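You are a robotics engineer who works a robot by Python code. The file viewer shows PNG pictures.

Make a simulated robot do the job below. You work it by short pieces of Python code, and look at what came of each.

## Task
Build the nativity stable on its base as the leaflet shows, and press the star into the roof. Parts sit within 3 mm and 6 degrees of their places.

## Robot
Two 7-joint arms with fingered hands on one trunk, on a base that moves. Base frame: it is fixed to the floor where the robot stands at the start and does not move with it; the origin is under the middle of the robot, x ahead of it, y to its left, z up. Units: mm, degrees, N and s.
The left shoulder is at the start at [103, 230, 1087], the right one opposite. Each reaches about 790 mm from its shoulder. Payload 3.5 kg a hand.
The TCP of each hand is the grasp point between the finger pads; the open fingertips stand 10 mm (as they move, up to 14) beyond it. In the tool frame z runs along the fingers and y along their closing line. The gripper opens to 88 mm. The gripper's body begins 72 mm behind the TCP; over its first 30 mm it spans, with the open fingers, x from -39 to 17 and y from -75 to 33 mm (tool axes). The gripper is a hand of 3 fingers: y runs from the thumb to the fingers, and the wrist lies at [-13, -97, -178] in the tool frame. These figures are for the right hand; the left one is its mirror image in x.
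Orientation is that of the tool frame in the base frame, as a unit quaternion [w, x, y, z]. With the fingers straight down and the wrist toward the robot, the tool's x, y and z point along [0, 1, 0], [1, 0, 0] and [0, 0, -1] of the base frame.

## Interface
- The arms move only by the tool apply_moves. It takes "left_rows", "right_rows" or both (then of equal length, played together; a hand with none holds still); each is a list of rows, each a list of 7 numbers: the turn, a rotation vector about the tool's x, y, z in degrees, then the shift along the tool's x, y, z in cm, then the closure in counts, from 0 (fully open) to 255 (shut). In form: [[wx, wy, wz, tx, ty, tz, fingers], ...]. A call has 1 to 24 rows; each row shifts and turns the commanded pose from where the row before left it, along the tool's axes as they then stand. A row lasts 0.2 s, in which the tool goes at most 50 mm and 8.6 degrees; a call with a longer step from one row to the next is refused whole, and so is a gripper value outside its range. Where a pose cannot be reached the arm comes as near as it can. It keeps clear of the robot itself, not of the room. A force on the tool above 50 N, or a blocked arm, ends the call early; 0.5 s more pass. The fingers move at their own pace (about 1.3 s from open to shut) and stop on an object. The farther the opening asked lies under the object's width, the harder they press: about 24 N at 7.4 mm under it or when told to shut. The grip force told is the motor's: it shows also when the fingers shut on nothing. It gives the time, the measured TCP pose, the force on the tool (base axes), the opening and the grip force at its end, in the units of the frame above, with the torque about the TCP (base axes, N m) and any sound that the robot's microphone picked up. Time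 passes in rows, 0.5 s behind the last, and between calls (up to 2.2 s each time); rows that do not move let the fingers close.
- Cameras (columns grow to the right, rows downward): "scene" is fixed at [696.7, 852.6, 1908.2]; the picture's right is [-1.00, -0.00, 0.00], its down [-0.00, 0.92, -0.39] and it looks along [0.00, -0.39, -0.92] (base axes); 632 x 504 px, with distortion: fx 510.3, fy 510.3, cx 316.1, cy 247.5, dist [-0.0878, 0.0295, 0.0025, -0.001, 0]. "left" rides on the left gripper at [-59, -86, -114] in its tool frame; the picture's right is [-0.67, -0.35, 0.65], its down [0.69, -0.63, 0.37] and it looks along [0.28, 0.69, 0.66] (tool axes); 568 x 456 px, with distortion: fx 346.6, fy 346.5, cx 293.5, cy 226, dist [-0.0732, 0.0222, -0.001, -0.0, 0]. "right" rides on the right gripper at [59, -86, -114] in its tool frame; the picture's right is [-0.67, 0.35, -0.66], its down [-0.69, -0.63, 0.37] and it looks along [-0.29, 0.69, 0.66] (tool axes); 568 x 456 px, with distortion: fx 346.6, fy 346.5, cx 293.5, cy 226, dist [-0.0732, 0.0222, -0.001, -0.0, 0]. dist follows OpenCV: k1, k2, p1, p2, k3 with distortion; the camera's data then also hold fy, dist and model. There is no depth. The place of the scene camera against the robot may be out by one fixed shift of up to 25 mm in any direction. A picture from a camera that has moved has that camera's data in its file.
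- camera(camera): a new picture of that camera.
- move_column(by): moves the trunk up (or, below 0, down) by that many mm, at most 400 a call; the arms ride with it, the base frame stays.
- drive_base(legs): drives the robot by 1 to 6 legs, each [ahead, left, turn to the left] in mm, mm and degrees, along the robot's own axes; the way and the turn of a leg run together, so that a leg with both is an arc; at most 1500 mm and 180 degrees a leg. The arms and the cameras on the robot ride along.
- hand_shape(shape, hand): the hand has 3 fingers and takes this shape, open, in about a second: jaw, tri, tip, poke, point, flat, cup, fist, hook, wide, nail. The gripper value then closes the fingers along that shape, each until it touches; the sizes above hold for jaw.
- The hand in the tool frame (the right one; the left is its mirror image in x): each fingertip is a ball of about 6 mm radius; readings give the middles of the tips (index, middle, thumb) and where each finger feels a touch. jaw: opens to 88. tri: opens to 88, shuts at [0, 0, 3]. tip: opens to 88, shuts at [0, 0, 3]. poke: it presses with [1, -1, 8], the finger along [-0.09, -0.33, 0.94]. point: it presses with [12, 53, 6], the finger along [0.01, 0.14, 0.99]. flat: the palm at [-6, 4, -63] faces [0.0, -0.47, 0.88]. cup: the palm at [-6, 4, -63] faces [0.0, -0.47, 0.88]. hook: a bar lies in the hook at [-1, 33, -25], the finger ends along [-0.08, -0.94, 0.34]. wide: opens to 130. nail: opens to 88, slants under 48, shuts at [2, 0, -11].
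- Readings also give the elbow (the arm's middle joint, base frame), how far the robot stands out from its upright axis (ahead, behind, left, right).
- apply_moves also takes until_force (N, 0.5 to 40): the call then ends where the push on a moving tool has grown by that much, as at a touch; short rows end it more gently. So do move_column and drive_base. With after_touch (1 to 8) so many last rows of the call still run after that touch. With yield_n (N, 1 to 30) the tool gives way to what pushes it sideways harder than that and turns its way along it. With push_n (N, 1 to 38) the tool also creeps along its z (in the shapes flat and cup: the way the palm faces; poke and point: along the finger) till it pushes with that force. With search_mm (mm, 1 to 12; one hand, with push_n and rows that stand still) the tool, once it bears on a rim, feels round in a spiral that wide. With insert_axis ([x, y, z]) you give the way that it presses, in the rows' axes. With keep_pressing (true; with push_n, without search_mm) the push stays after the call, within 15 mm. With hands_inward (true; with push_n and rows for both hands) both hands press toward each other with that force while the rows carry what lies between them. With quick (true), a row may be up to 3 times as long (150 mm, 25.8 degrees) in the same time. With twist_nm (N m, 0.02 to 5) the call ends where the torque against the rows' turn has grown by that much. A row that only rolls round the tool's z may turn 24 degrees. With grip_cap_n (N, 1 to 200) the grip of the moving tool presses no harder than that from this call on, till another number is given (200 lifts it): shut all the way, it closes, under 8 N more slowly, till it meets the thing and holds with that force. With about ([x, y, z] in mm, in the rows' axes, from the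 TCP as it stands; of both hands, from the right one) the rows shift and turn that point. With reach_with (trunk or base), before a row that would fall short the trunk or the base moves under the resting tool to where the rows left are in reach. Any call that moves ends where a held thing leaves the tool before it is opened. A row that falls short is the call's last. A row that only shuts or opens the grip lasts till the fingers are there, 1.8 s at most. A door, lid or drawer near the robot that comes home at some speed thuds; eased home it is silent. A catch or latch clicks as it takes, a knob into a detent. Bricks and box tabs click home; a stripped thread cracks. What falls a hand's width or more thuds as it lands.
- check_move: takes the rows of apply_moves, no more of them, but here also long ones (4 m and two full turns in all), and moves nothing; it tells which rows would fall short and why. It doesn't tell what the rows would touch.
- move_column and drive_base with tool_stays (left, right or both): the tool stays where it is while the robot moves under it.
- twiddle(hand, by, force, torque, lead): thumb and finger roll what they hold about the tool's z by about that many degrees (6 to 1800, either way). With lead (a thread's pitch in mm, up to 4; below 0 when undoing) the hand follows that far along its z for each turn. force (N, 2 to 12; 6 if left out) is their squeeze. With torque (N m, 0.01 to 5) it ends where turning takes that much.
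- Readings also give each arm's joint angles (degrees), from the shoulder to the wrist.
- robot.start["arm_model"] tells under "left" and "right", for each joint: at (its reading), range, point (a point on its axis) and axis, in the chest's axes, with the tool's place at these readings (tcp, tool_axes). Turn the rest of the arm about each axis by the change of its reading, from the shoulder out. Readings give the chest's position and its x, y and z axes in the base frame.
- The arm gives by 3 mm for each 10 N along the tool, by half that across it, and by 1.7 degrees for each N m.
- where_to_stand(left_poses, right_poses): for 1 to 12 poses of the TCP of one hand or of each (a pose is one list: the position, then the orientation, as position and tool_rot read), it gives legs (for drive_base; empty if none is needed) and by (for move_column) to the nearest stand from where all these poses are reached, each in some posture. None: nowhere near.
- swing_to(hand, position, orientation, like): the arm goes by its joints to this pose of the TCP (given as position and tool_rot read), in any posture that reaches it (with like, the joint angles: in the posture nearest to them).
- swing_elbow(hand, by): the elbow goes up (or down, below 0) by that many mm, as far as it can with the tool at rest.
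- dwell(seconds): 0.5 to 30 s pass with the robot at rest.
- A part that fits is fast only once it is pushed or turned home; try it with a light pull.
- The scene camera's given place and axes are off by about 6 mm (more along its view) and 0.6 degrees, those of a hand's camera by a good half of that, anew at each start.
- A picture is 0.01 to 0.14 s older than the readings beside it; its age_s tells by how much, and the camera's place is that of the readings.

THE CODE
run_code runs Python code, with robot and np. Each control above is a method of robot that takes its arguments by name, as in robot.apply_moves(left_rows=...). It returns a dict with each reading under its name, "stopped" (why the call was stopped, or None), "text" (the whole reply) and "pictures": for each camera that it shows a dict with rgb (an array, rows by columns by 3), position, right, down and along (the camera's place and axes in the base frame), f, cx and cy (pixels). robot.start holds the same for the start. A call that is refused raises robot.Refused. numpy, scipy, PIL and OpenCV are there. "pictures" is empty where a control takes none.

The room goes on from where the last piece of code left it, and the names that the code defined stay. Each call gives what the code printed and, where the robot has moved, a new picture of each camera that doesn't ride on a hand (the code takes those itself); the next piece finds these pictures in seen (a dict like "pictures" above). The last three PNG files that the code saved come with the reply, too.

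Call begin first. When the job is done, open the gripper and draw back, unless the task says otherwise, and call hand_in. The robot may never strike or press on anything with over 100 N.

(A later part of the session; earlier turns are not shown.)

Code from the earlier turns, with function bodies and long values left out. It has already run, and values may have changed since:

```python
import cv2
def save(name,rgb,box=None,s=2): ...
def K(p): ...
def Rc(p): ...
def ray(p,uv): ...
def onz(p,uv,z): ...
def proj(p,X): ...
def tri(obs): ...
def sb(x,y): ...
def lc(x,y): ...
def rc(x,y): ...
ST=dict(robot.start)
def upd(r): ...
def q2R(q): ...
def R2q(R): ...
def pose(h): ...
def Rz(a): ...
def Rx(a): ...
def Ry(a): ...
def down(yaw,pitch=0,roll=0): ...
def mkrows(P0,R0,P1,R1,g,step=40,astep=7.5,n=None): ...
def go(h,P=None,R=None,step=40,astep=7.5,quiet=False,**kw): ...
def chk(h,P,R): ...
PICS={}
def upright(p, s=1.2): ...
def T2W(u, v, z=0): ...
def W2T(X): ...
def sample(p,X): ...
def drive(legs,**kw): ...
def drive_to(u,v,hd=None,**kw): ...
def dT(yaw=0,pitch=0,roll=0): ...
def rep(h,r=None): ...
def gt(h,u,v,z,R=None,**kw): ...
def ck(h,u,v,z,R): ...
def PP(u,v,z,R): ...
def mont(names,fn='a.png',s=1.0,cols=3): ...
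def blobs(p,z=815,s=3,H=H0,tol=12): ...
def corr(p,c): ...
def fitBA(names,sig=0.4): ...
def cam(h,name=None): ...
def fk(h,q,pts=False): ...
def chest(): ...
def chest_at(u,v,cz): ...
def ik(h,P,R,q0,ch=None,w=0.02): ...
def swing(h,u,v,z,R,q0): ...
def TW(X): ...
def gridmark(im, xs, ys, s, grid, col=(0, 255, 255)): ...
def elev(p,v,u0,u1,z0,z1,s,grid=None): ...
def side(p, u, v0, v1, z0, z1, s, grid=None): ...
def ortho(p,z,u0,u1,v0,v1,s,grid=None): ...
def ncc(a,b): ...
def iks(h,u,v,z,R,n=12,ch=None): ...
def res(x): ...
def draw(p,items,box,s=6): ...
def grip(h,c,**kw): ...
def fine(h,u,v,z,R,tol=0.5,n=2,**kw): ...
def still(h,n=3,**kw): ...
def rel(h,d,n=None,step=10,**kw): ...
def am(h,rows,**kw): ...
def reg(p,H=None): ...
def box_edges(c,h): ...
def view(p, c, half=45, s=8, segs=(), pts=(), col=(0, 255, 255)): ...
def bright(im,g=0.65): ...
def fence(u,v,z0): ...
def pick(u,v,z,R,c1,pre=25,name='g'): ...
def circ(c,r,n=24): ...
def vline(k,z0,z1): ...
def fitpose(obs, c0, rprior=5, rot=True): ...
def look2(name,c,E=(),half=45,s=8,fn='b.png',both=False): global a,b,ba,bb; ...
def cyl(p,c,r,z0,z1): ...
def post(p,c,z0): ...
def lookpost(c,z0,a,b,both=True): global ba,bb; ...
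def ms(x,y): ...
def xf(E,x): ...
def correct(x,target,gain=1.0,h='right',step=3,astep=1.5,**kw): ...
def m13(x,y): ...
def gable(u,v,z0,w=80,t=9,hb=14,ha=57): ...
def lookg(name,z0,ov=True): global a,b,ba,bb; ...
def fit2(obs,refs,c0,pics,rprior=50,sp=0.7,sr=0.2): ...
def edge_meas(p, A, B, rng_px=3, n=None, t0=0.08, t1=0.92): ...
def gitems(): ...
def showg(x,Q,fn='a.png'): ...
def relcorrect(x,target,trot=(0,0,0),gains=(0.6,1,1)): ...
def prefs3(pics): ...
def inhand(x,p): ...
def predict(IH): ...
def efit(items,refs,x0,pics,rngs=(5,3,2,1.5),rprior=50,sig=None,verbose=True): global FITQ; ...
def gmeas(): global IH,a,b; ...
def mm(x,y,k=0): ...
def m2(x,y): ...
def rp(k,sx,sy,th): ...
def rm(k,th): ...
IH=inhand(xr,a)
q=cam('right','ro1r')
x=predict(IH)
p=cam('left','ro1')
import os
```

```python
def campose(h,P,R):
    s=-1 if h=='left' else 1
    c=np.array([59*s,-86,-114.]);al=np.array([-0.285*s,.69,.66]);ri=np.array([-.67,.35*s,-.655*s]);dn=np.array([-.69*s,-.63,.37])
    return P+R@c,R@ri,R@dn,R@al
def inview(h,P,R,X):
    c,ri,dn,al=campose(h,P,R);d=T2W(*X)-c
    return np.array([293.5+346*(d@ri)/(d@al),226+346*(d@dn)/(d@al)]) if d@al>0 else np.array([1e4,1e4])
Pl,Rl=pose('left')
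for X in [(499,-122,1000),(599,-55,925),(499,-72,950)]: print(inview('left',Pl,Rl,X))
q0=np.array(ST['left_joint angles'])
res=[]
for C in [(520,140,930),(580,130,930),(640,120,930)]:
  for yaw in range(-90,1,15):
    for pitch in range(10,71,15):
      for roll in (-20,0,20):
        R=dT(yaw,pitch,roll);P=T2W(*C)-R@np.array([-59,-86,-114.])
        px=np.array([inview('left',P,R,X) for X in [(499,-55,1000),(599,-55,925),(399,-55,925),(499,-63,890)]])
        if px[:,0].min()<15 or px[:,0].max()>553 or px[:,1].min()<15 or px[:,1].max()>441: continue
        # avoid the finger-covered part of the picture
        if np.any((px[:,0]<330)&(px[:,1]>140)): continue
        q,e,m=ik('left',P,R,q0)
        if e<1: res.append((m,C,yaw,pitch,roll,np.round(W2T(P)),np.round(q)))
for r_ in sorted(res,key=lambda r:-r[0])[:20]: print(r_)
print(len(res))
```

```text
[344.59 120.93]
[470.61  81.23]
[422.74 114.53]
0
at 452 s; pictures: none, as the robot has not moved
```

```python
res=[];cnt=0
for C in [(540,150,940),(600,140,940),(660,130,940),(700,110,930)]:
  for yaw in range(-90,31,15):
    for pitch in range(10,81,15):
      for roll in (-25,0,25):
        R=dT(yaw,pitch,roll);P=T2W(*C)-R@np.array([-59,-86,-114.])
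        px=np.array([inview('left',P,R,X) for X in [(499,-55,1000),(599,-55,925),(399,-55,925),(499,-63,890)]])
        if px[:,0].min()<10 or px[:,0].max()>558 or px[:,1].min()<10 or px[:,1].max()>446: continue
        if np.any((px[:,0]<300)&(px[:,1]>150)): continue
        cnt+=1
        q,e,m=ik('left',P,R,q0)
        if e<1: res.append((round(m),C,yaw,pitch,roll,np.round(W2T(P)),np.round(q)))
for r_ in sorted(res,key=lambda r:-r[0])[:25]: print(r_)
print(cnt,len(res))
```

```text
(21, (700, 110, 930), -60, 70, 0, array([611.,  -9., 972.]), array([ 32.,  72., -73., 123.,  43.,  52., -22.]))
(21, (700, 110, 930), -30, 55, -25, array([627., -26., 927.]), array([ 37.,  74., -81., 123.,  66.,  47., -25.]))
(16, (660, 130, 940), -30, 70, -25, array([590.,  -2., 977.]), array([ 31.,  68., -75., 128.,  58.,  55., -36.]))
(15, (700, 110, 930), -45, 55, 0, array([641., -33., 935.]), array([ 38.,  77., -82., 129.,  78.,  48., -50.]))
(14, (700, 110, 930), -75, 55, 25, array([617., -18., 955.]), array([ 31.,  75., -70., 130.,  66.,  36., -48.]))
(11, (700, 110, 930), -60, 55, 25, array([652., -35., 955.]), array([ 31.,  78., -74., 133.,  82.,  50., -72.]))
(10, (660, 130, 940), -45, 55, 0, array([601., -13., 945.]), array([ 36.,  71., -80., 134.,  89.,  48., -66.]))
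(8, (660, 130, 940), -75, 55, 25, array([577.,   2., 965.]), array([ 31.,  70., -71., 136.,  83.,  34., -68.]))
(8, (700, 110, 930), -60, 40, 25, array([650., -36., 925.]), array([ 47.,  79., -88., 136., 106.,  48., -90.]))
(5, (660, 130, 940), -60, 55, 25, array([612., -15., 965.]), array([ 30.,  72., -74., 139.,  92.,  51., -88.]))
(4, (540, 150, 940), -30, 40, 25, array([570.,  -2., 935.]), array([  33.,   38.,  -81.,  140.,   96.,  112., -157.]))
(3, (600, 140, 940), -45, 55, 25, array([592., -12., 965.]), array([   7.,   48.,  -54.,  141.,  105.,   52., -125.]))
(3, (660, 130, 940), -60, 40, 25, array([610., -16., 935.]), array([  53.,   72.,  -95.,  141.,  111.,   59., -104.]))
(1, (600, 140, 940), -45, 40, 25, array([590., -14., 935.]), array([  59.,   56., -103.,  143.,  106.,   98., -127.]))
14 14
at 452 s; pictures: none, as the robot has not moved
```

```python
x=predict(IH);x[5]-=1.7
correct(x,(499.3,-120.5,1003))
print(predict(IH))
p=cam('left','ro2s')
gt('left',710,-100,915,dT(-65,55))
gt('left',670,-20,925,dT(-47,55))
p=cam('left','ro2');print(W2T(p['position']))
save('a.png',p['rgb'],None,2)
save('b.png',elev(p,-54,390,610,880,1020,5,grid=10),None,1)
```

```text
to [ 502.32 -121.28  993.74]
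right T [ 500.32 -122.09  992.5 ] yaw 91.6 z [  30.  -15. -999.] F [ 0.24  0.15 -1.5 ] Tq [0.02, -0.01, 0.0] open 14.3 grip 14.0 | stop: None
[ 497.35 -121.26 1001.77   -0.21    0.27    1.62]
left T [ 711.47 -101.41  913.2 ] yaw -65.1 z [-742. -345. -574.] F [ 0.41 -0.41 -0.4 ] Tq [-0.02, -0.01, -0.01] open 87.8 grip 0.1 | stop: None
left T [667.33 -18.79 925.4 ] yaw -46.8 z [-596. -562. -574.] F [-0.34  0.29 -0.4 ] Tq [0.0, -0.01, -0.03] open 87.8 grip 0.1 | stop: None
[730.46 116.46 921.17]
at 455 s; pictures: scene, a.png, b.png
```

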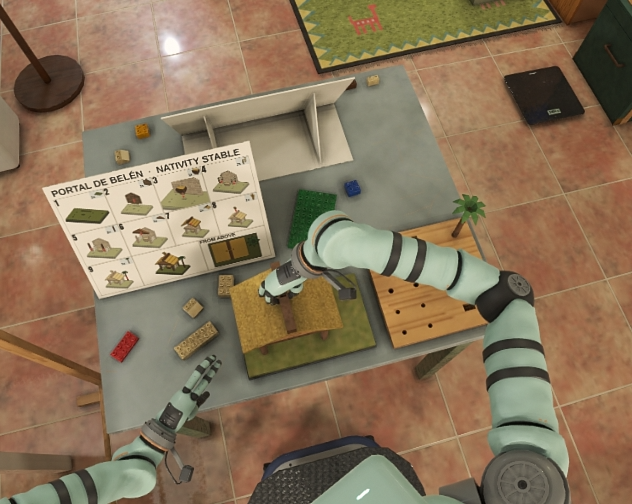

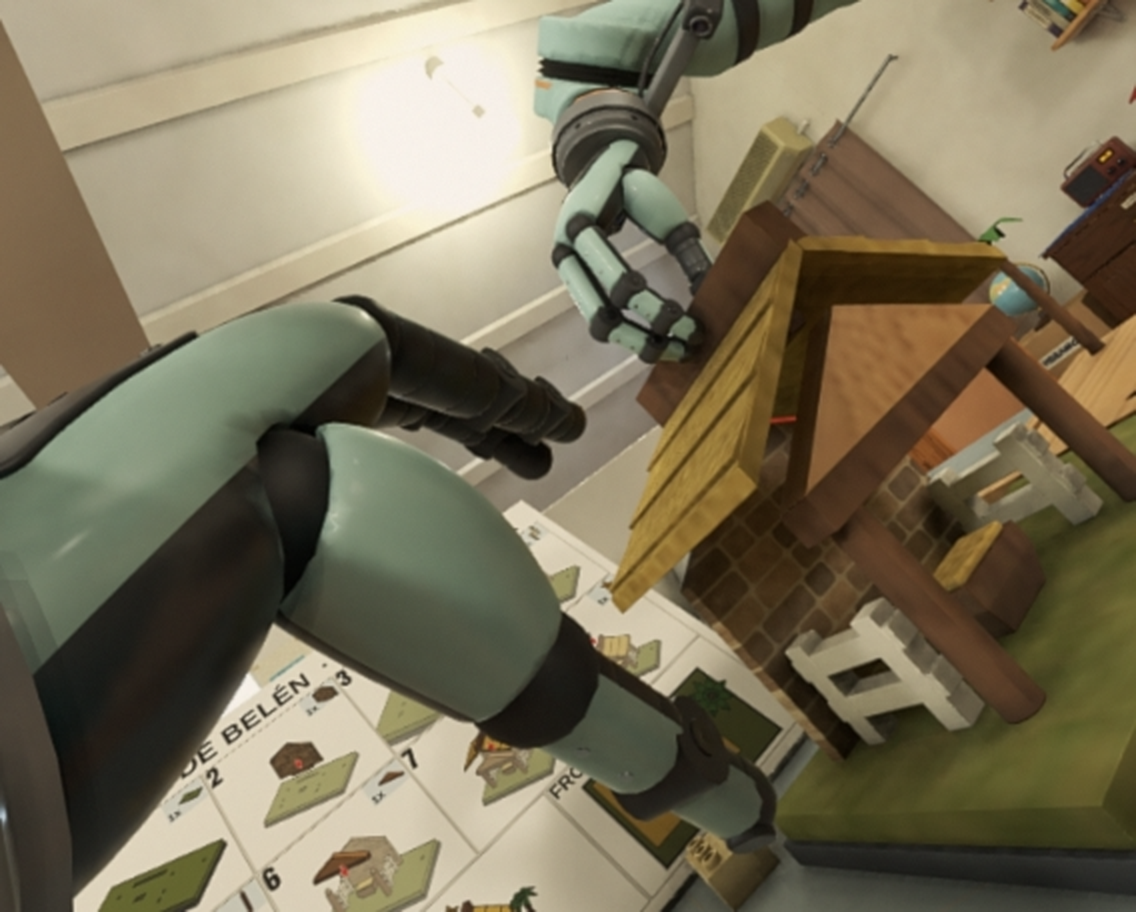

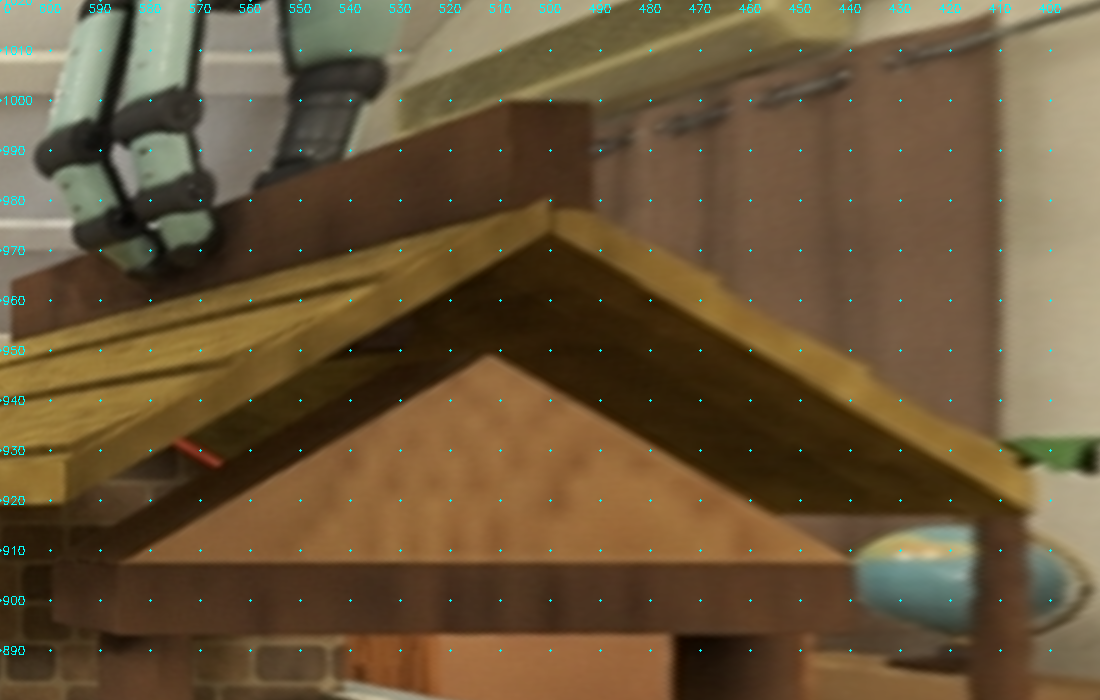

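```python
save('b.png',side(PICS['ro2s'],597,-210,-35,880,980,6,grid=10),None,1)
def tgt(t,dyaw=1.6,**kw):
    x=predict(IH);x[5]-=dyaw
    r=correct(x,t,**kw);print(np.round(predict(IH),2));return r
r=tgt((499.6,-120.2,997),step=1.5,until_force=3)
if not r['stopped']: r=tgt((499.6,-120.2,986),step=1.5,until_force=3)
p=cam('left','ro3')
save('a.png',elev(p,-54,390,610,880,1020,5,grid=10),None,1)
```

```text
to [ 502.62 -120.99  987.75]
right T [ 502.65 -121.84  987.4 ] yaw 91.6 z [  36.  -12. -999.] F [ 0.9   0.29 -1.2 ] Tq [0.0, 0.0, 0.0] open 13.5 grip 10.8 | stop: None
[ 499.62 -121.04  996.65   -0.09   -0.07    1.62]
to [ 502.62 -120.99  976.74]
right T [ 503.74 -121.18  976.8 ] yaw 91.6 z [  37.  -14. -999.] F [-0.44  0.73 -0.7 ] Tq [-0.02, 0.01, -0.04] open 13.8 grip 13.3 | stop: None
[ 500.7  -120.36  986.05   -0.18   -0.14    1.62]
at 458 s; pictures: scene, b.png, a.png
```

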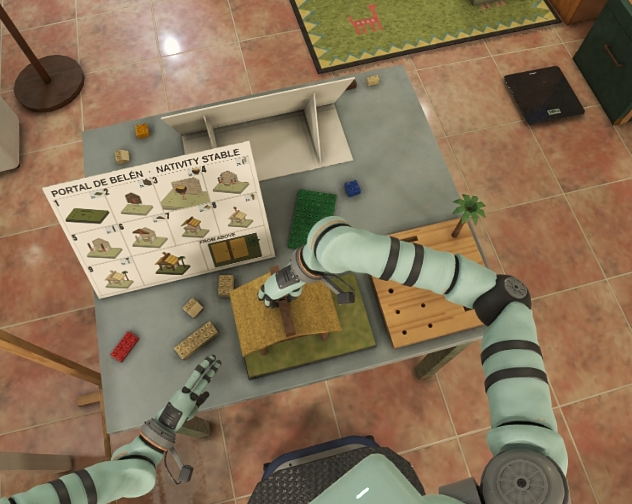

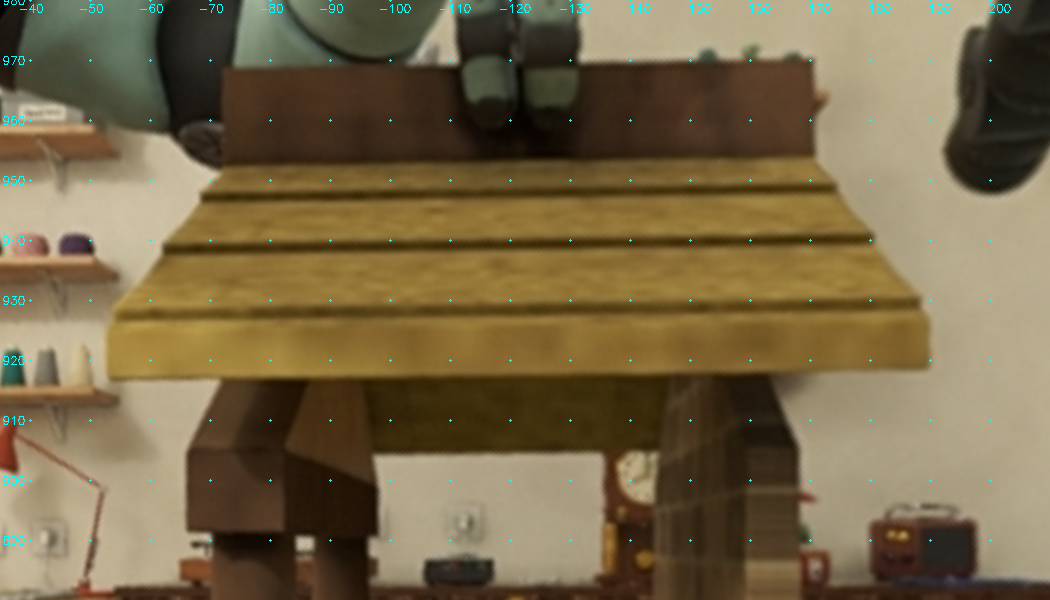

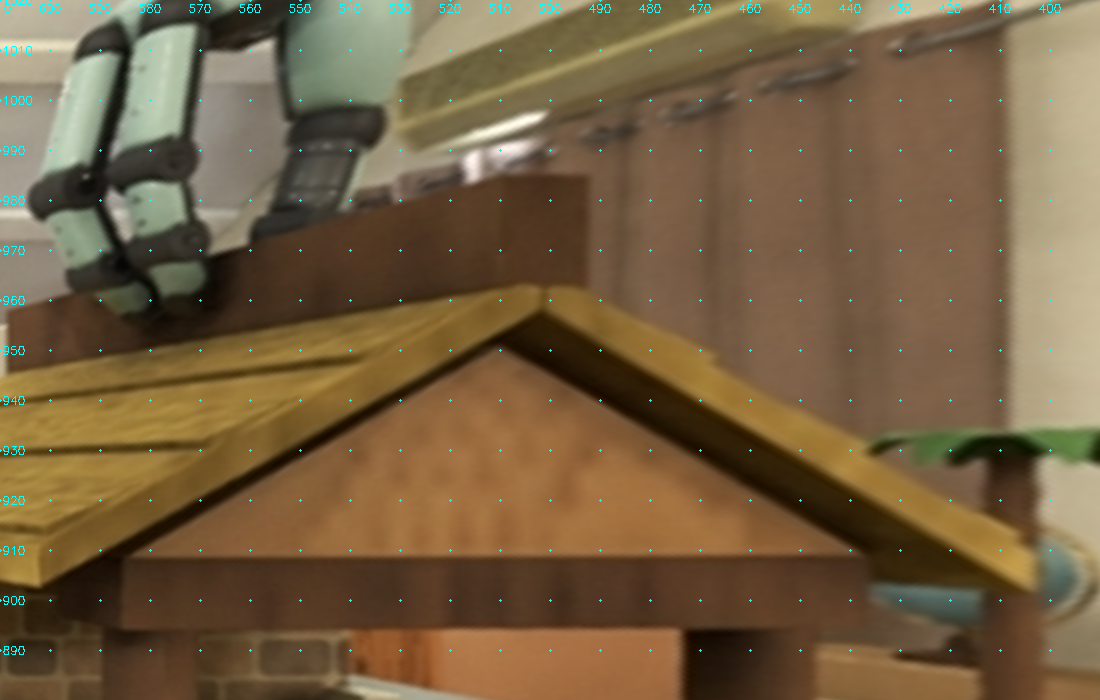

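```python
r=tgt((499.3,-120.3,983),step=1.0,until_force=3)
if not r['stopped']: r=tgt((499.0,-120.3,975),step=0.8,until_force=3)
r=still('right');print(r['right_mean force'],predict(IH))
p=cam('left','ro4')
save('a.png',elev(p,-54,390,610,880,1020,5,grid=10),None,1)
```

```text
to [ 502.32 -121.09  973.75]
right T [ 502.72 -121.13  973.6 ] yaw 91.5 z [  37.   -4. -999.] F [ 0.44 -0.31 -0.3 ] Tq [-0.01, -0.04, 0.0] open 13.5 grip 12.8 | stop: None
[ 499.69 -120.41  982.85    0.39   -0.13    1.54]
to [ 502.02 -121.09  965.74]
  > stopped in row 6 (right hand): the force on the tool changed by as much as was asked; the commanded pose now lies on the row's line, as far along as the tool got
right T [ 501.48 -120.31  972.5 ] yaw 91.5 z [  37.   -4. -999.] F [-0.49  0.12 -1.1 ] Tq [-0.04, 0.02, -0.01] open 13.9 grip 13.8 | stop: stopped in row 6 (right hand): the force on the tool changed by as much as was asked; the commanded pose now lies on the row's line, as far along as the tool got
[ 498.45 -119.59  981.75    0.39   -0.13    1.54]
right T [ 501.53 -120.53  972.5 ] yaw 91.5 z [  33.  -12. -999.] F [-0.24 -0.15 -1.1 ] Tq [0.01, 0.04, -0.04] open 13.9 grip 12.9 | stop: None
[-0.38, -0.34, -0.4] [ 498.53 -119.72  981.76   -0.07    0.09    1.46]
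at 462 s; pictures: scene, a.png
```

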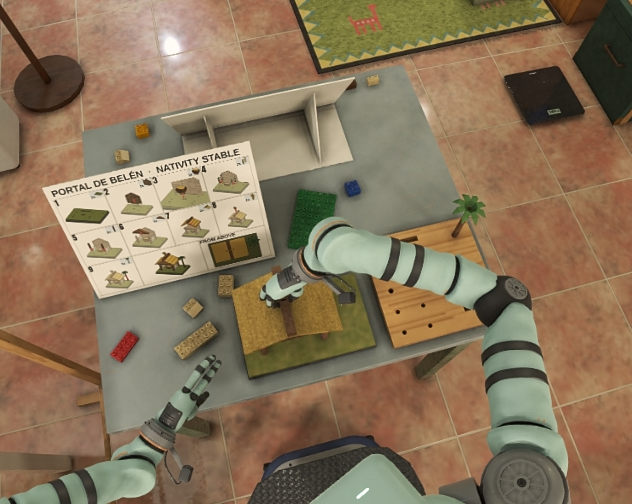

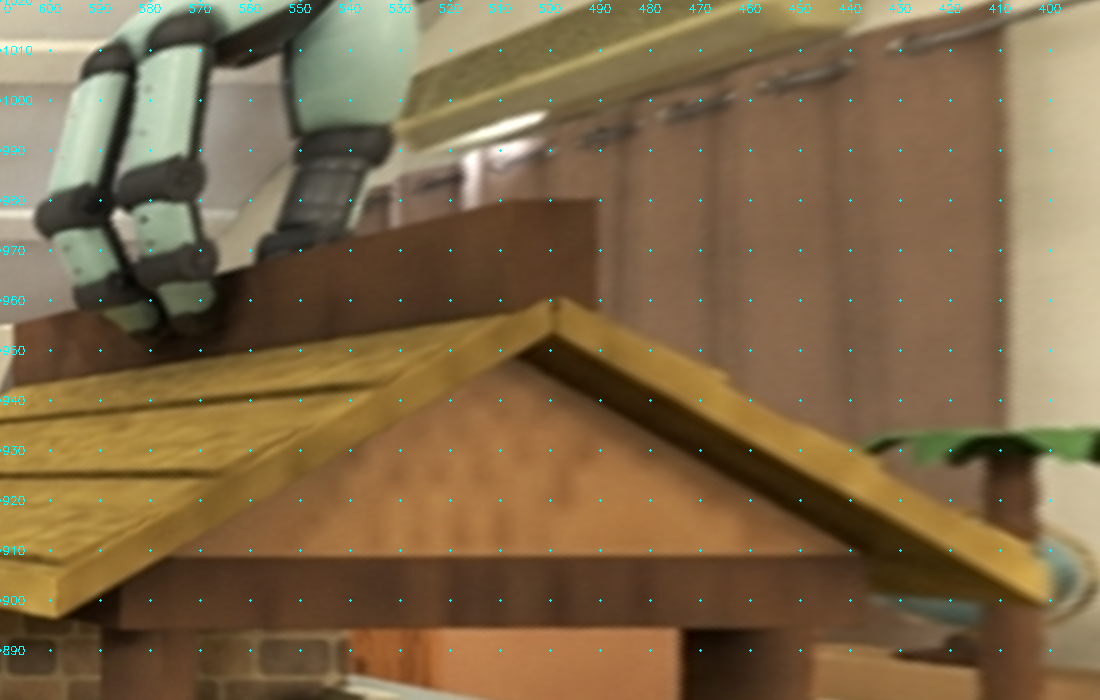

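```python
r=still('right',6,push_n=4);print(r['right_mean force'],predict(IH))
r=rel('right',[0,0,1.0],n=2);r=still('right');print(r['right_mean force'])
p=cam('left','ro5')
grip('right',205);grip('right',150);still('right')
p2=cam('left','ro6')
rel('right',[0,0,50],step=8)
still('right')
p3=cam('left','ro7')
mont([elev(k,-54,390,610,880,1000,4,grid=10) for k in (p,p2,p3)],'a.png',1,cols=1)
```

```text
right T [ 501.51 -120.22  972.  ] yaw 91.5 z [  33.  -12. -999.] F [-0.32 -0.02  3.6 ] Tq [0.02, 0.0, -0.03] open 14.0 grip 13.4 | stop: None
[-0.95, -0.06, 2.35] [ 498.51 -119.41  981.26   -0.07    0.09    1.46]
right T [ 501.51 -120.22  972.1 ] yaw 91.5 z [  33.  -12. -999.] F [-0.27 -0.24  2.1 ] Tq [-0.01, 0.0, -0.03] open 14.0 grip 13.0 | stop: None
right T [ 501.43 -120.09  972.1 ] yaw 91.5 z [  33.  -12. -999.] F [-0.95  0.34  2.  ] Tq [0.0, 0.01, -0.04] open 14.0 grip 13.6 | stop: None
[-0.59, -0.08, 1.21]
right T [ 501.1  -120.63  971.1 ] yaw 91.5 z [  33.  -12. -999.] F [-0.46  0.22  1.5 ] Tq [0.01, 0.01, 0.04] open 16.3 grip 0.0 | stop: None
right T [ 501.31 -120.58  971.1 ] yaw 91.5 z [  33.  -12. -999.] F [-0.1   0.02  0.6 ] Tq [-0.02, -0.02, -0.04] open 35.8 grip 0.0 | stop: None
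right T [ 501.22 -120.56  971.1 ] yaw 91.5 z [  33.  -12. -999.] F [1.43 0.78 0.8 ] Tq [0.0, -0.02, -0.01] open 36.4 grip 0.0 | stop: None
right T [ 502.41 -121.98 1022.2 ] yaw 91.5 z [  33.  -12. -999.] F [ 0.32 -0.8   0.1 ] Tq [0.0, -0.02, 0.03] open 36.4 grip 0.0 | stop: None
right T [ 502.43 -121.89 1022.1 ] yaw 91.5 z [  33.  -12. -999.] F [-0.15  0.24 -0.7 ] Tq [-0.04, 0.01, -0.01] open 36.4 grip 0.0 | stop: None
at 469 s; pictures: scene, a.png
```

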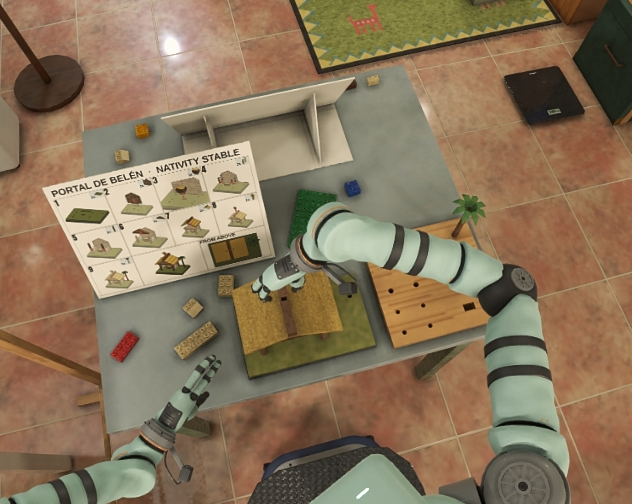

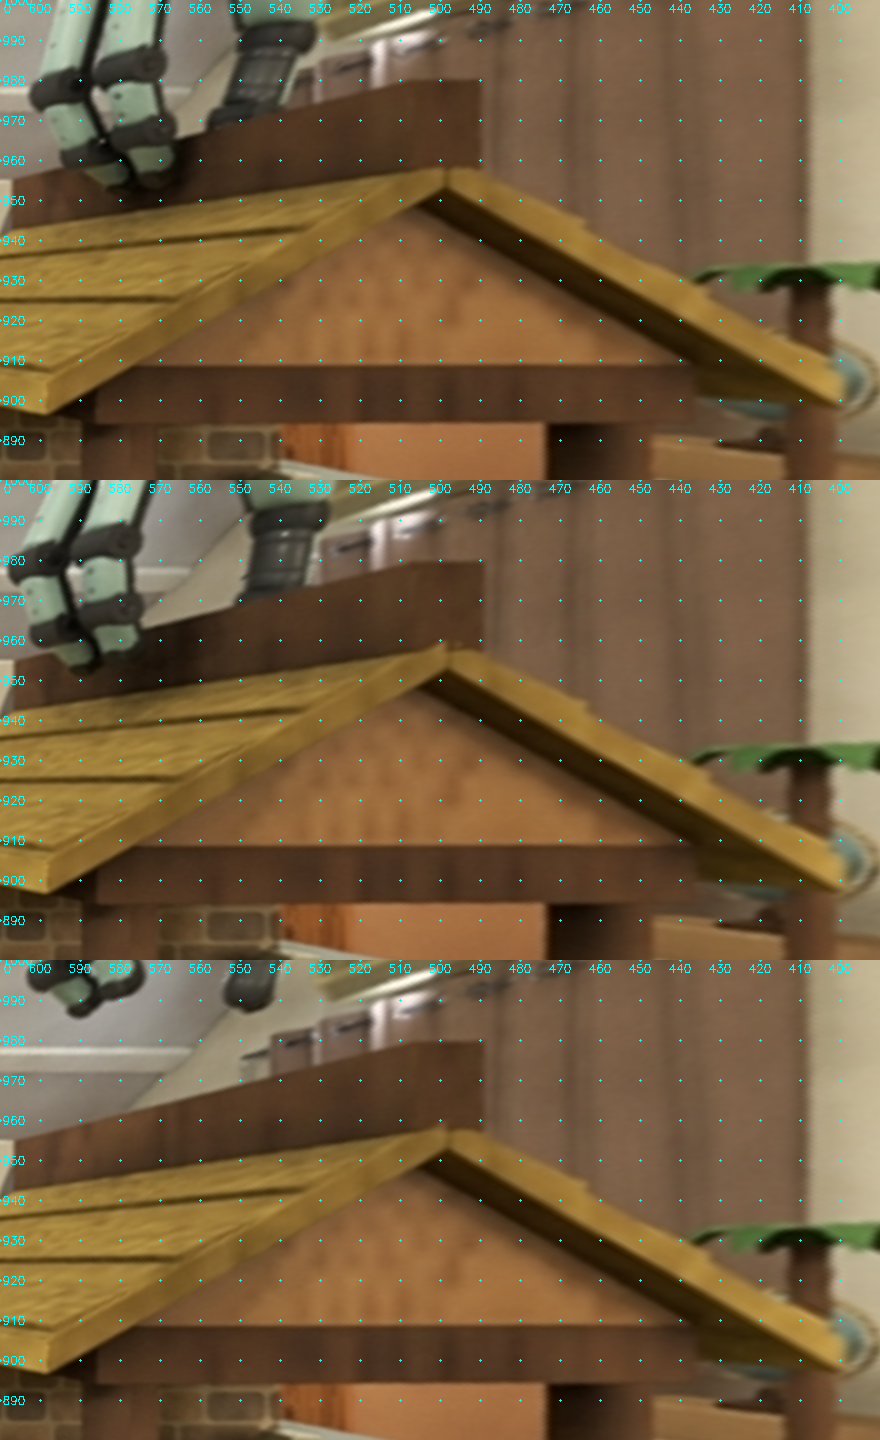

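```python
grip('right',0)
still('right');cam('right','sl0')
gt('right',499.5,-122,1030,dT(45));still('right');cam('right','sl1')
gt('right',499.5,-122,1030,dT(0));still('right');cam('right','sl2')
gt('right',499.5,-135,1030,dT(0,-20));still('right');cam('right','sl3')
for k in ['sl0','sl1','sl2','sl3']: print(W2T(PICS[k]['position']))
mont(['sl0','sl1','sl2','sl3'],'a.png',1,cols=2)
mont([ortho(PICS[k],980.5,480,520,-200,-45,6,grid=10) for k in ['sl0','sl1','sl2','sl3']],'b.png',1,cols=4)
```

```text
right T [ 502.43 -121.89 1022.1 ] yaw 91.5 z [  33.  -12. -999.] F [-0.53  0.34 -0.6 ] Tq [0.01, -0.01, 0.01] open 81.6 grip 0.1 | stop: None
right T [ 502.43 -121.89 1022.1 ] yaw 91.5 z [  33.  -12. -999.] F [-0.85  0.73 -0.1 ] Tq [0.01, -0.02, 0.0] open 81.6 grip 0.1 | stop: None
right T [ 499.71 -120.8  1028.  ] yaw 44.9 z [    3.     3. -1000.] F [ 0.05 -0.63 -0.3 ] Tq [0.01, -0.02, 0.01] open 81.6 grip 0.1 | stop: None
right T [ 499.93 -120.75 1028.5 ] yaw 45.0 z [    3.     3. -1000.] F [ 0.34 -1.11 -0.6 ] Tq [0.01, -0.02, 0.02] open 81.6 grip 0.1 | stop: None
right T [ 498.17 -123.3  1030.7 ] yaw 0.2 z [   -4.     0. -1000.] F [ 0.61 -0.46  0.3 ] Tq [0.0, 0.0, 0.0] open 81.6 grip 0.1 | stop: None
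right T [ 498.17 -123.3  1030.8 ] yaw 0.3 z [   -2.     0. -1000.] F [-0.37  0.61 -0.6 ] Tq [-0.02, 0.02, -0.01] open 81.6 grip 0.0 | stop: None
right T [ 497.69 -135.24 1028.9 ] yaw -0.3 z [   1.  343. -939.] F [ 0.9   0.71 -0.2 ] Tq [-0.01, -0.01, -0.01] open 81.6 grip 0.0 | stop: None
right T [ 497.71 -135.14 1028.9 ] yaw -0.3 z [  -1.  343. -939.] F [0.27 0.66 0.4 ] Tq [0.04, 0.0, -0.01] open 81.6 grip 0.2 | stop: None
[ 409.99  -67.06 1133.17]
[ 476.55  -19.55 1143.45]
[ 553.6   -35.13 1144.18]
[ 554.68  -93.85 1166.17]
at 482 s; pictures: scene, a.png, b.png
```

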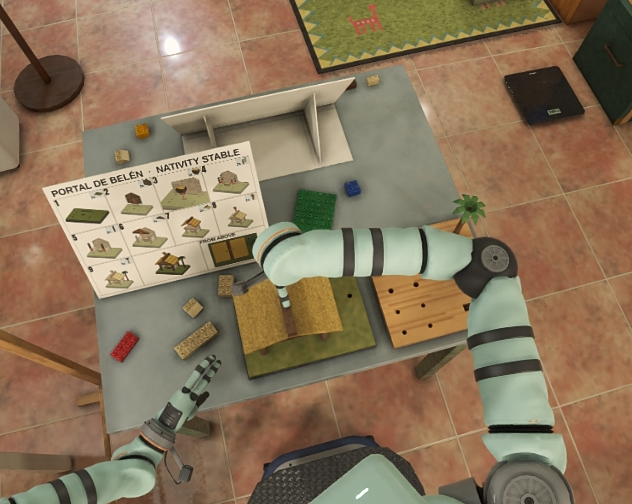

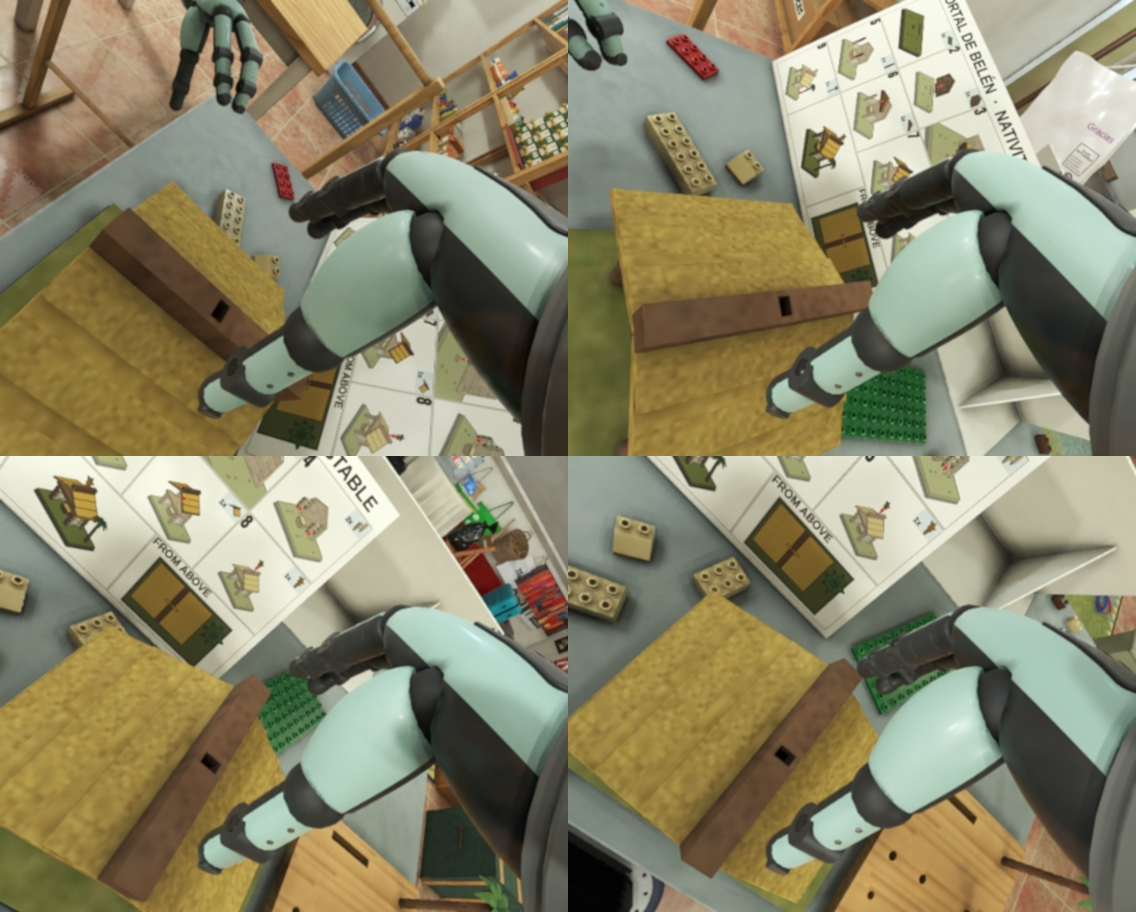

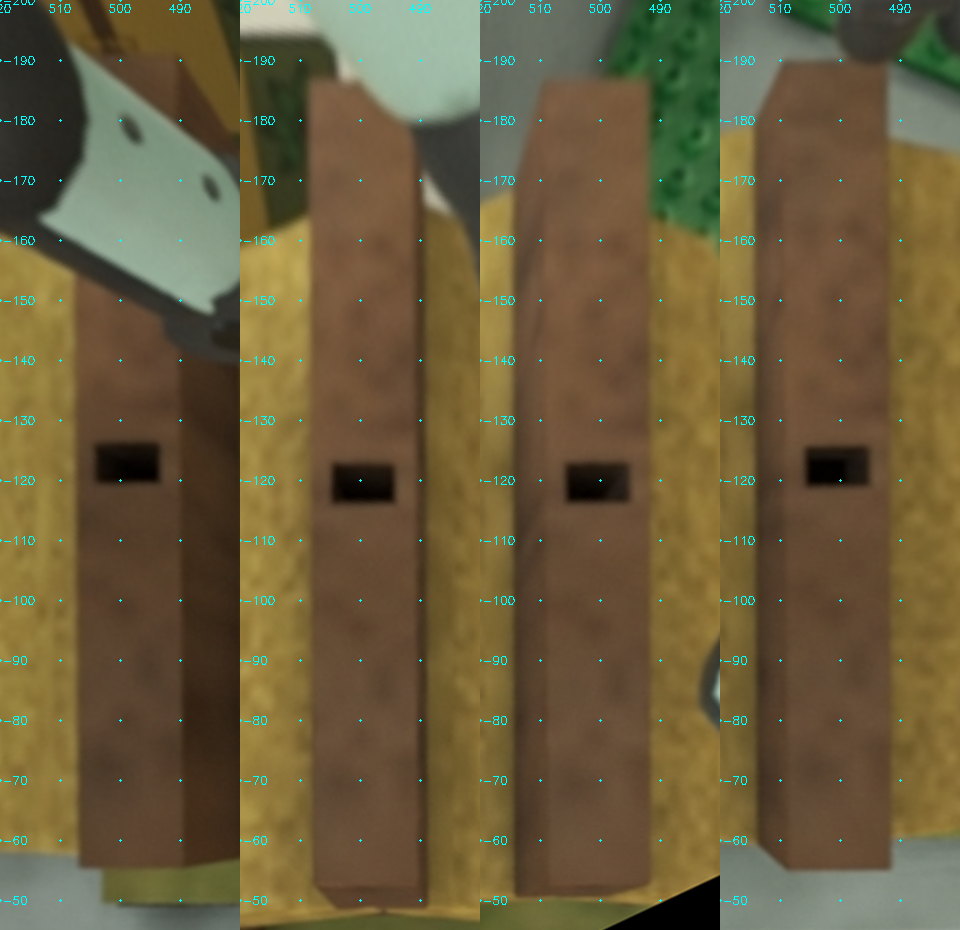

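```python
SLOT=np.array([499.8,-122.2,978.5])
gt('right',480,-110,1050,dT(0))
grip('right',150)
ck('right',130,-90,1030,dT(0))
gt('right',130,-90,1030,dT(0))
ck('right',100,-130,890,dT(0))
gt('right',110,-100,900,dT(0));still('right');cam('right','s0')
gt('right',110,-90,870,dT(20,30));still('right');cam('right','s1')
for k in ['s0','s1']: print(W2T(PICS[k]['position']))
mont(['s0','s1'],'a.png',1,cols=2)
mont([elev(PICS[k],-137,60,140,785,875,7,grid=10) for k in ['s0','s1']],'b.png',1,cols=2)
```

```text
right T [ 480.5  -110.59 1050.7 ] yaw 0.3 z [    3.    -6. -1000.] F [ 0.49 -0.94  0.3 ] Tq [0.0, 0.0, 0.0] open 81.7 grip 0.1 | stop: None
right T [ 480.51 -111.   1050.3 ] yaw 0.2 z [    2.     2. -1000.] F [ 0.58 -0.14 -0.3 ] Tq [-0.02, -0.01, -0.02] open 36.6 grip 0.0 | stop: None
every row is in reach
right fingertips at the last pose, as now bent (base frame): [[413.0, 492.0, 1027.0], [399.0, 489.0, 1027.0], [397.0, 537.0, 1028.0]]
right T [ 131.37  -88.15 1027.  ] yaw -0.1 z [    1.    -6. -1000.] F [-0.29 -0.34  0.5 ] Tq [0.01, 0.02, 0.02] open 37.0 grip 0.1 | stop: None
every row is in reach
right fingertips at the last pose, as now bent (base frame): [[393.0, 444.0, 890.0], [379.0, 441.0, 890.0], [376.0, 491.0, 891.0]]
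right T [110.71 -99.62 903.9 ] yaw -0.2 z [    0.     0. -1000.] F [-0.56 -0.17 -0.5 ] Tq [-0.01, 0.02, -0.01] open 37.0 grip 0.0 | stop: None
right T [110.71 -99.62 903.8 ] yaw -0.2 z [    0.     0. -1000.] F [-0.19 -0.36 -0.1 ] Tq [0.02, 0.02, 0.01] open 37.0 grip 0.1 | stop: None
right T [109.25 -89.68 868.4 ] yaw 19.8 z [ 173. -465. -868.] F [ 0.24 -0.27  0.1 ] Tq [-0.01, 0.03, -0.02] open 37.0 grip 0.0 | stop: None
right T [109.45 -89.72 868.8 ] yaw 19.9 z [ 174. -467. -867.] F [ 0.17  0.27 -0.6 ] Tq [-0.02, 0.0, 0.02] open 37.0 grip 0.0 | stop: None
[ 165.85  -12.59 1018.67]
[117.08  53.44 926.63]
at 495 s; pictures: scene, a.png, b.png
```

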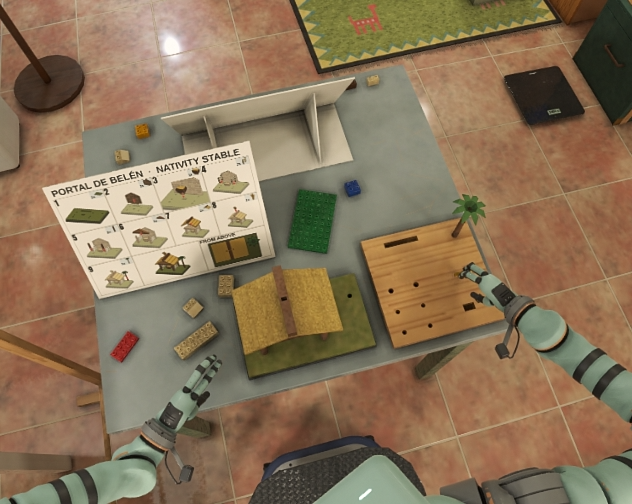

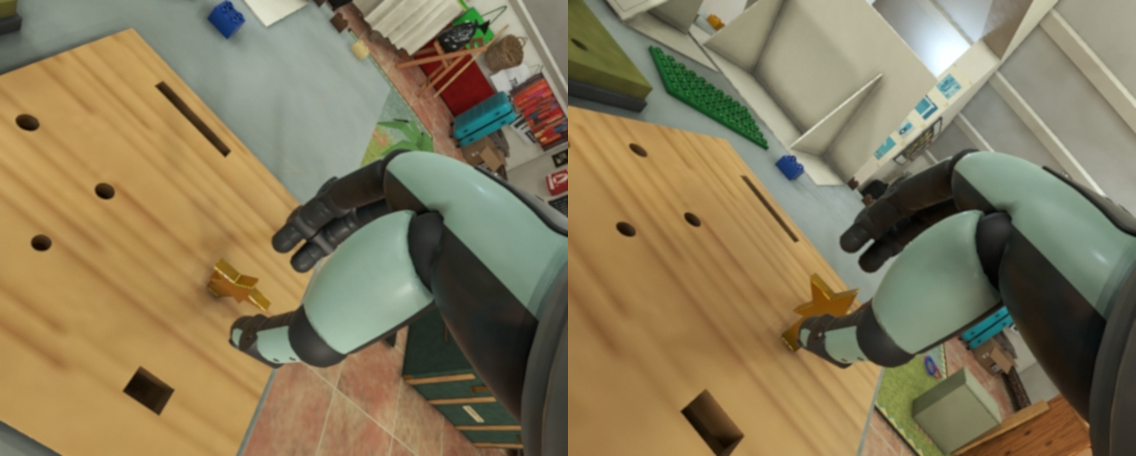

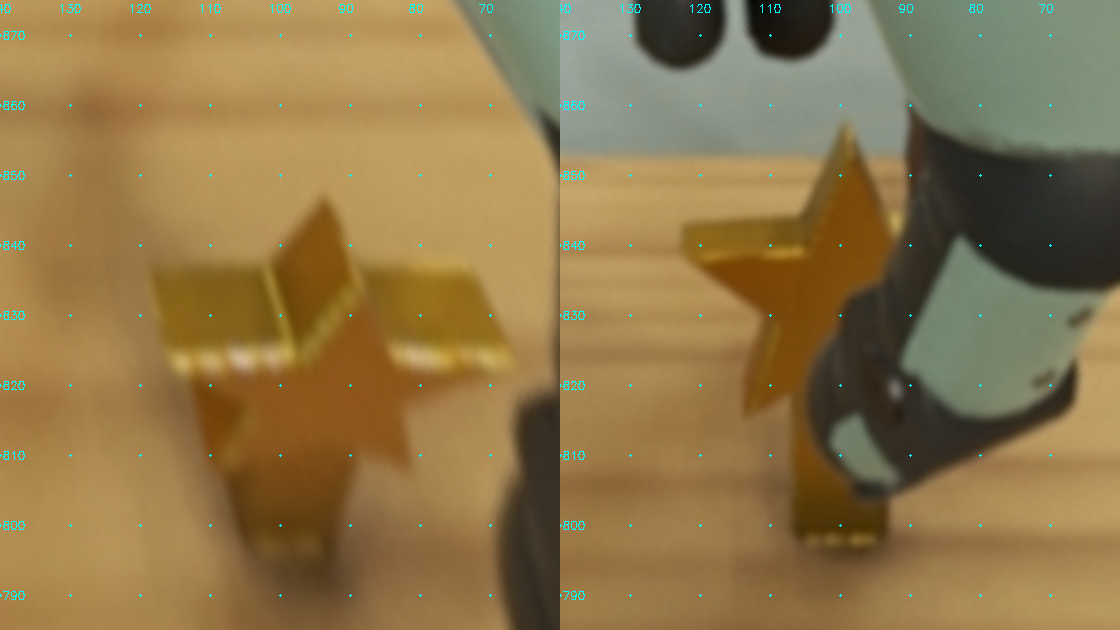

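```python
gt('right',130,-80,880,dT(10,30));still('right');cam('right','s2')
gt('right',150,-110,900,dT(-35,10));still('right');cam('right','s3')
ims=[]
for k in ['s0','s1','s2','s3','b1','b2','b4','b5','b6','b7','g0','m0']:
    im,_=view(PICS[k],(100,-137,828),half=45,s=4);im=im.copy();cv2.putText(im,k+str(np.round(W2T(PICS[k]['position'])).astype(int)),(5,15),0,0.5,(255,255,255),1);ims.append(im)
mont(ims,'a.png',1,cols=4)
```

```text
right T [129.51 -79.44 879.9 ] yaw 10.2 z [  82. -492. -867.] F [-0.75  0.7   1.1 ] Tq [0.0, -0.01, 0.01] open 37.0 grip 0.0 | stop: None
right T [129.34 -79.71 880.  ] yaw 10.2 z [  84. -492. -867.] F [ 0.17  0.27 -0.7 ] Tq [-0.02, -0.01, -0.01] open 37.0 grip 0.1 | stop: None
right T [ 149.68 -109.88  899.6 ] yaw -34.8 z [ -99. -141. -985.] F [ 0.15 -1.07 -0.3 ] Tq [0.01, 0.01, -0.03] open 37.1 grip 0.0 | stop: None
right T [ 149.51 -110.15  899.7 ] yaw -34.8 z [ -99. -141. -985.] F [ 0.02  0.1  -0.3 ] Tq [0.01, 0.01, -0.01] open 37.1 grip 0.0 | stop: None
at 499 s; pictures: scene, a.png
```

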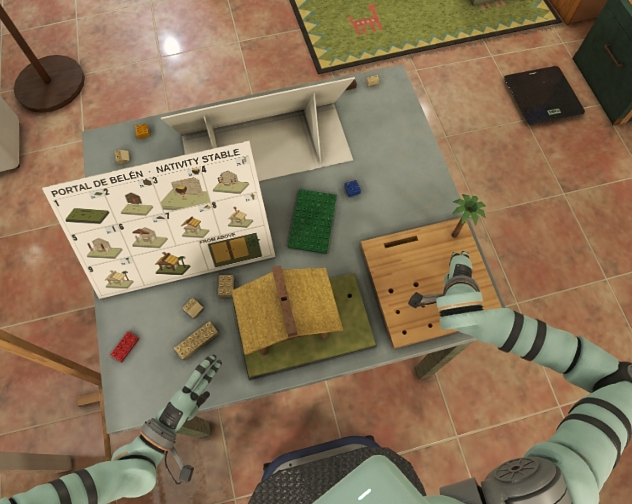

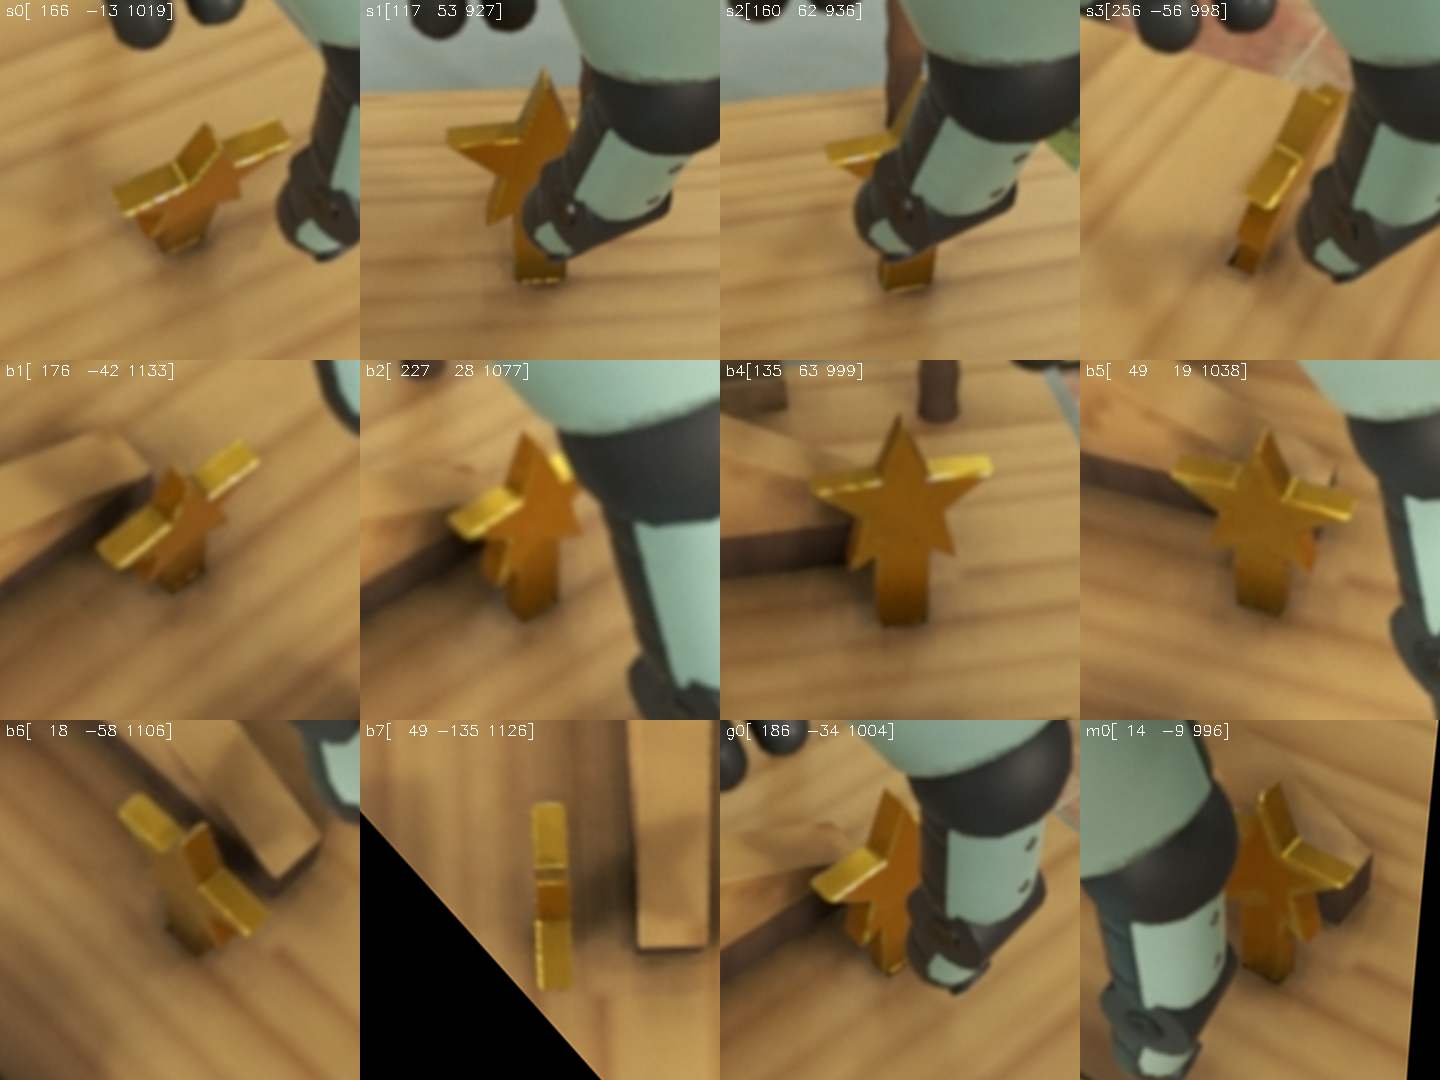

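```python
gt('right',70,-70,900,dT(0,25));still('right');cam('right','s4')
gt('right',130,-110,930,dT(-30,10))
ck('right',175,-165,890,dT(-55,20))
gt('right',175,-165,890,dT(-55,20));still('right');cam('right','s5')
ims=[];BK={}
for k in ['s0','s4','s5','s3','b4','b5']:
    im,BK[k]=view(PICS[k],(100,-132,828),half=40,s=6);im=im.copy();cv2.putText(im,k+str(np.round(W2T(PICS[k]['position'])).astype(int)),(5,15),0,0.5,(255,255,255),1);ims.append(im)
mont(ims,'a.png',1,cols=3)
```

```text
right T [ 70.86 -69.56 899.7 ] yaw 0.3 z [  -0. -428. -904.] F [0.43 0.92 0.3 ] Tq [0.0, 0.04, 0.02] open 37.1 grip 0.1 | stop: None
right T [ 70.91 -69.78 899.7 ] yaw -0.1 z [  -3. -426. -905.] F [0.41 0.   0.  ] Tq [0.0, 0.0, 0.01] open 37.1 grip 0.0 | stop: None
right T [ 131.59 -111.38  931.7 ] yaw -29.9 z [ -84. -151. -985.] F [-0.2   0.46 -0.4 ] Tq [0.01, 0.01, 0.02] open 37.1 grip 0.0 | stop: None
every row is in reach
right fingertips at the last pose, as now bent (base frame): [[450.0, 430.0, 894.0], [439.0, 439.0, 894.0], [476.0, 468.0, 878.0]]
right T [ 173.41 -162.63  888.2 ] yaw -54.7 z [-278. -197. -940.] F [-0.26 -1.07 -0.4 ] Tq [0.0, -0.01, 0.0] open 37.1 grip 0.1 | stop: None
right T [ 173.36 -162.82  888.2 ] yaw -54.7 z [-278. -197. -940.] F [-0.1   0.85 -1.1 ] Tq [0.02, 0.0, 0.01] open 37.1 grip 0.0 | stop: None
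at 505 s; pictures: scene, a.png
```

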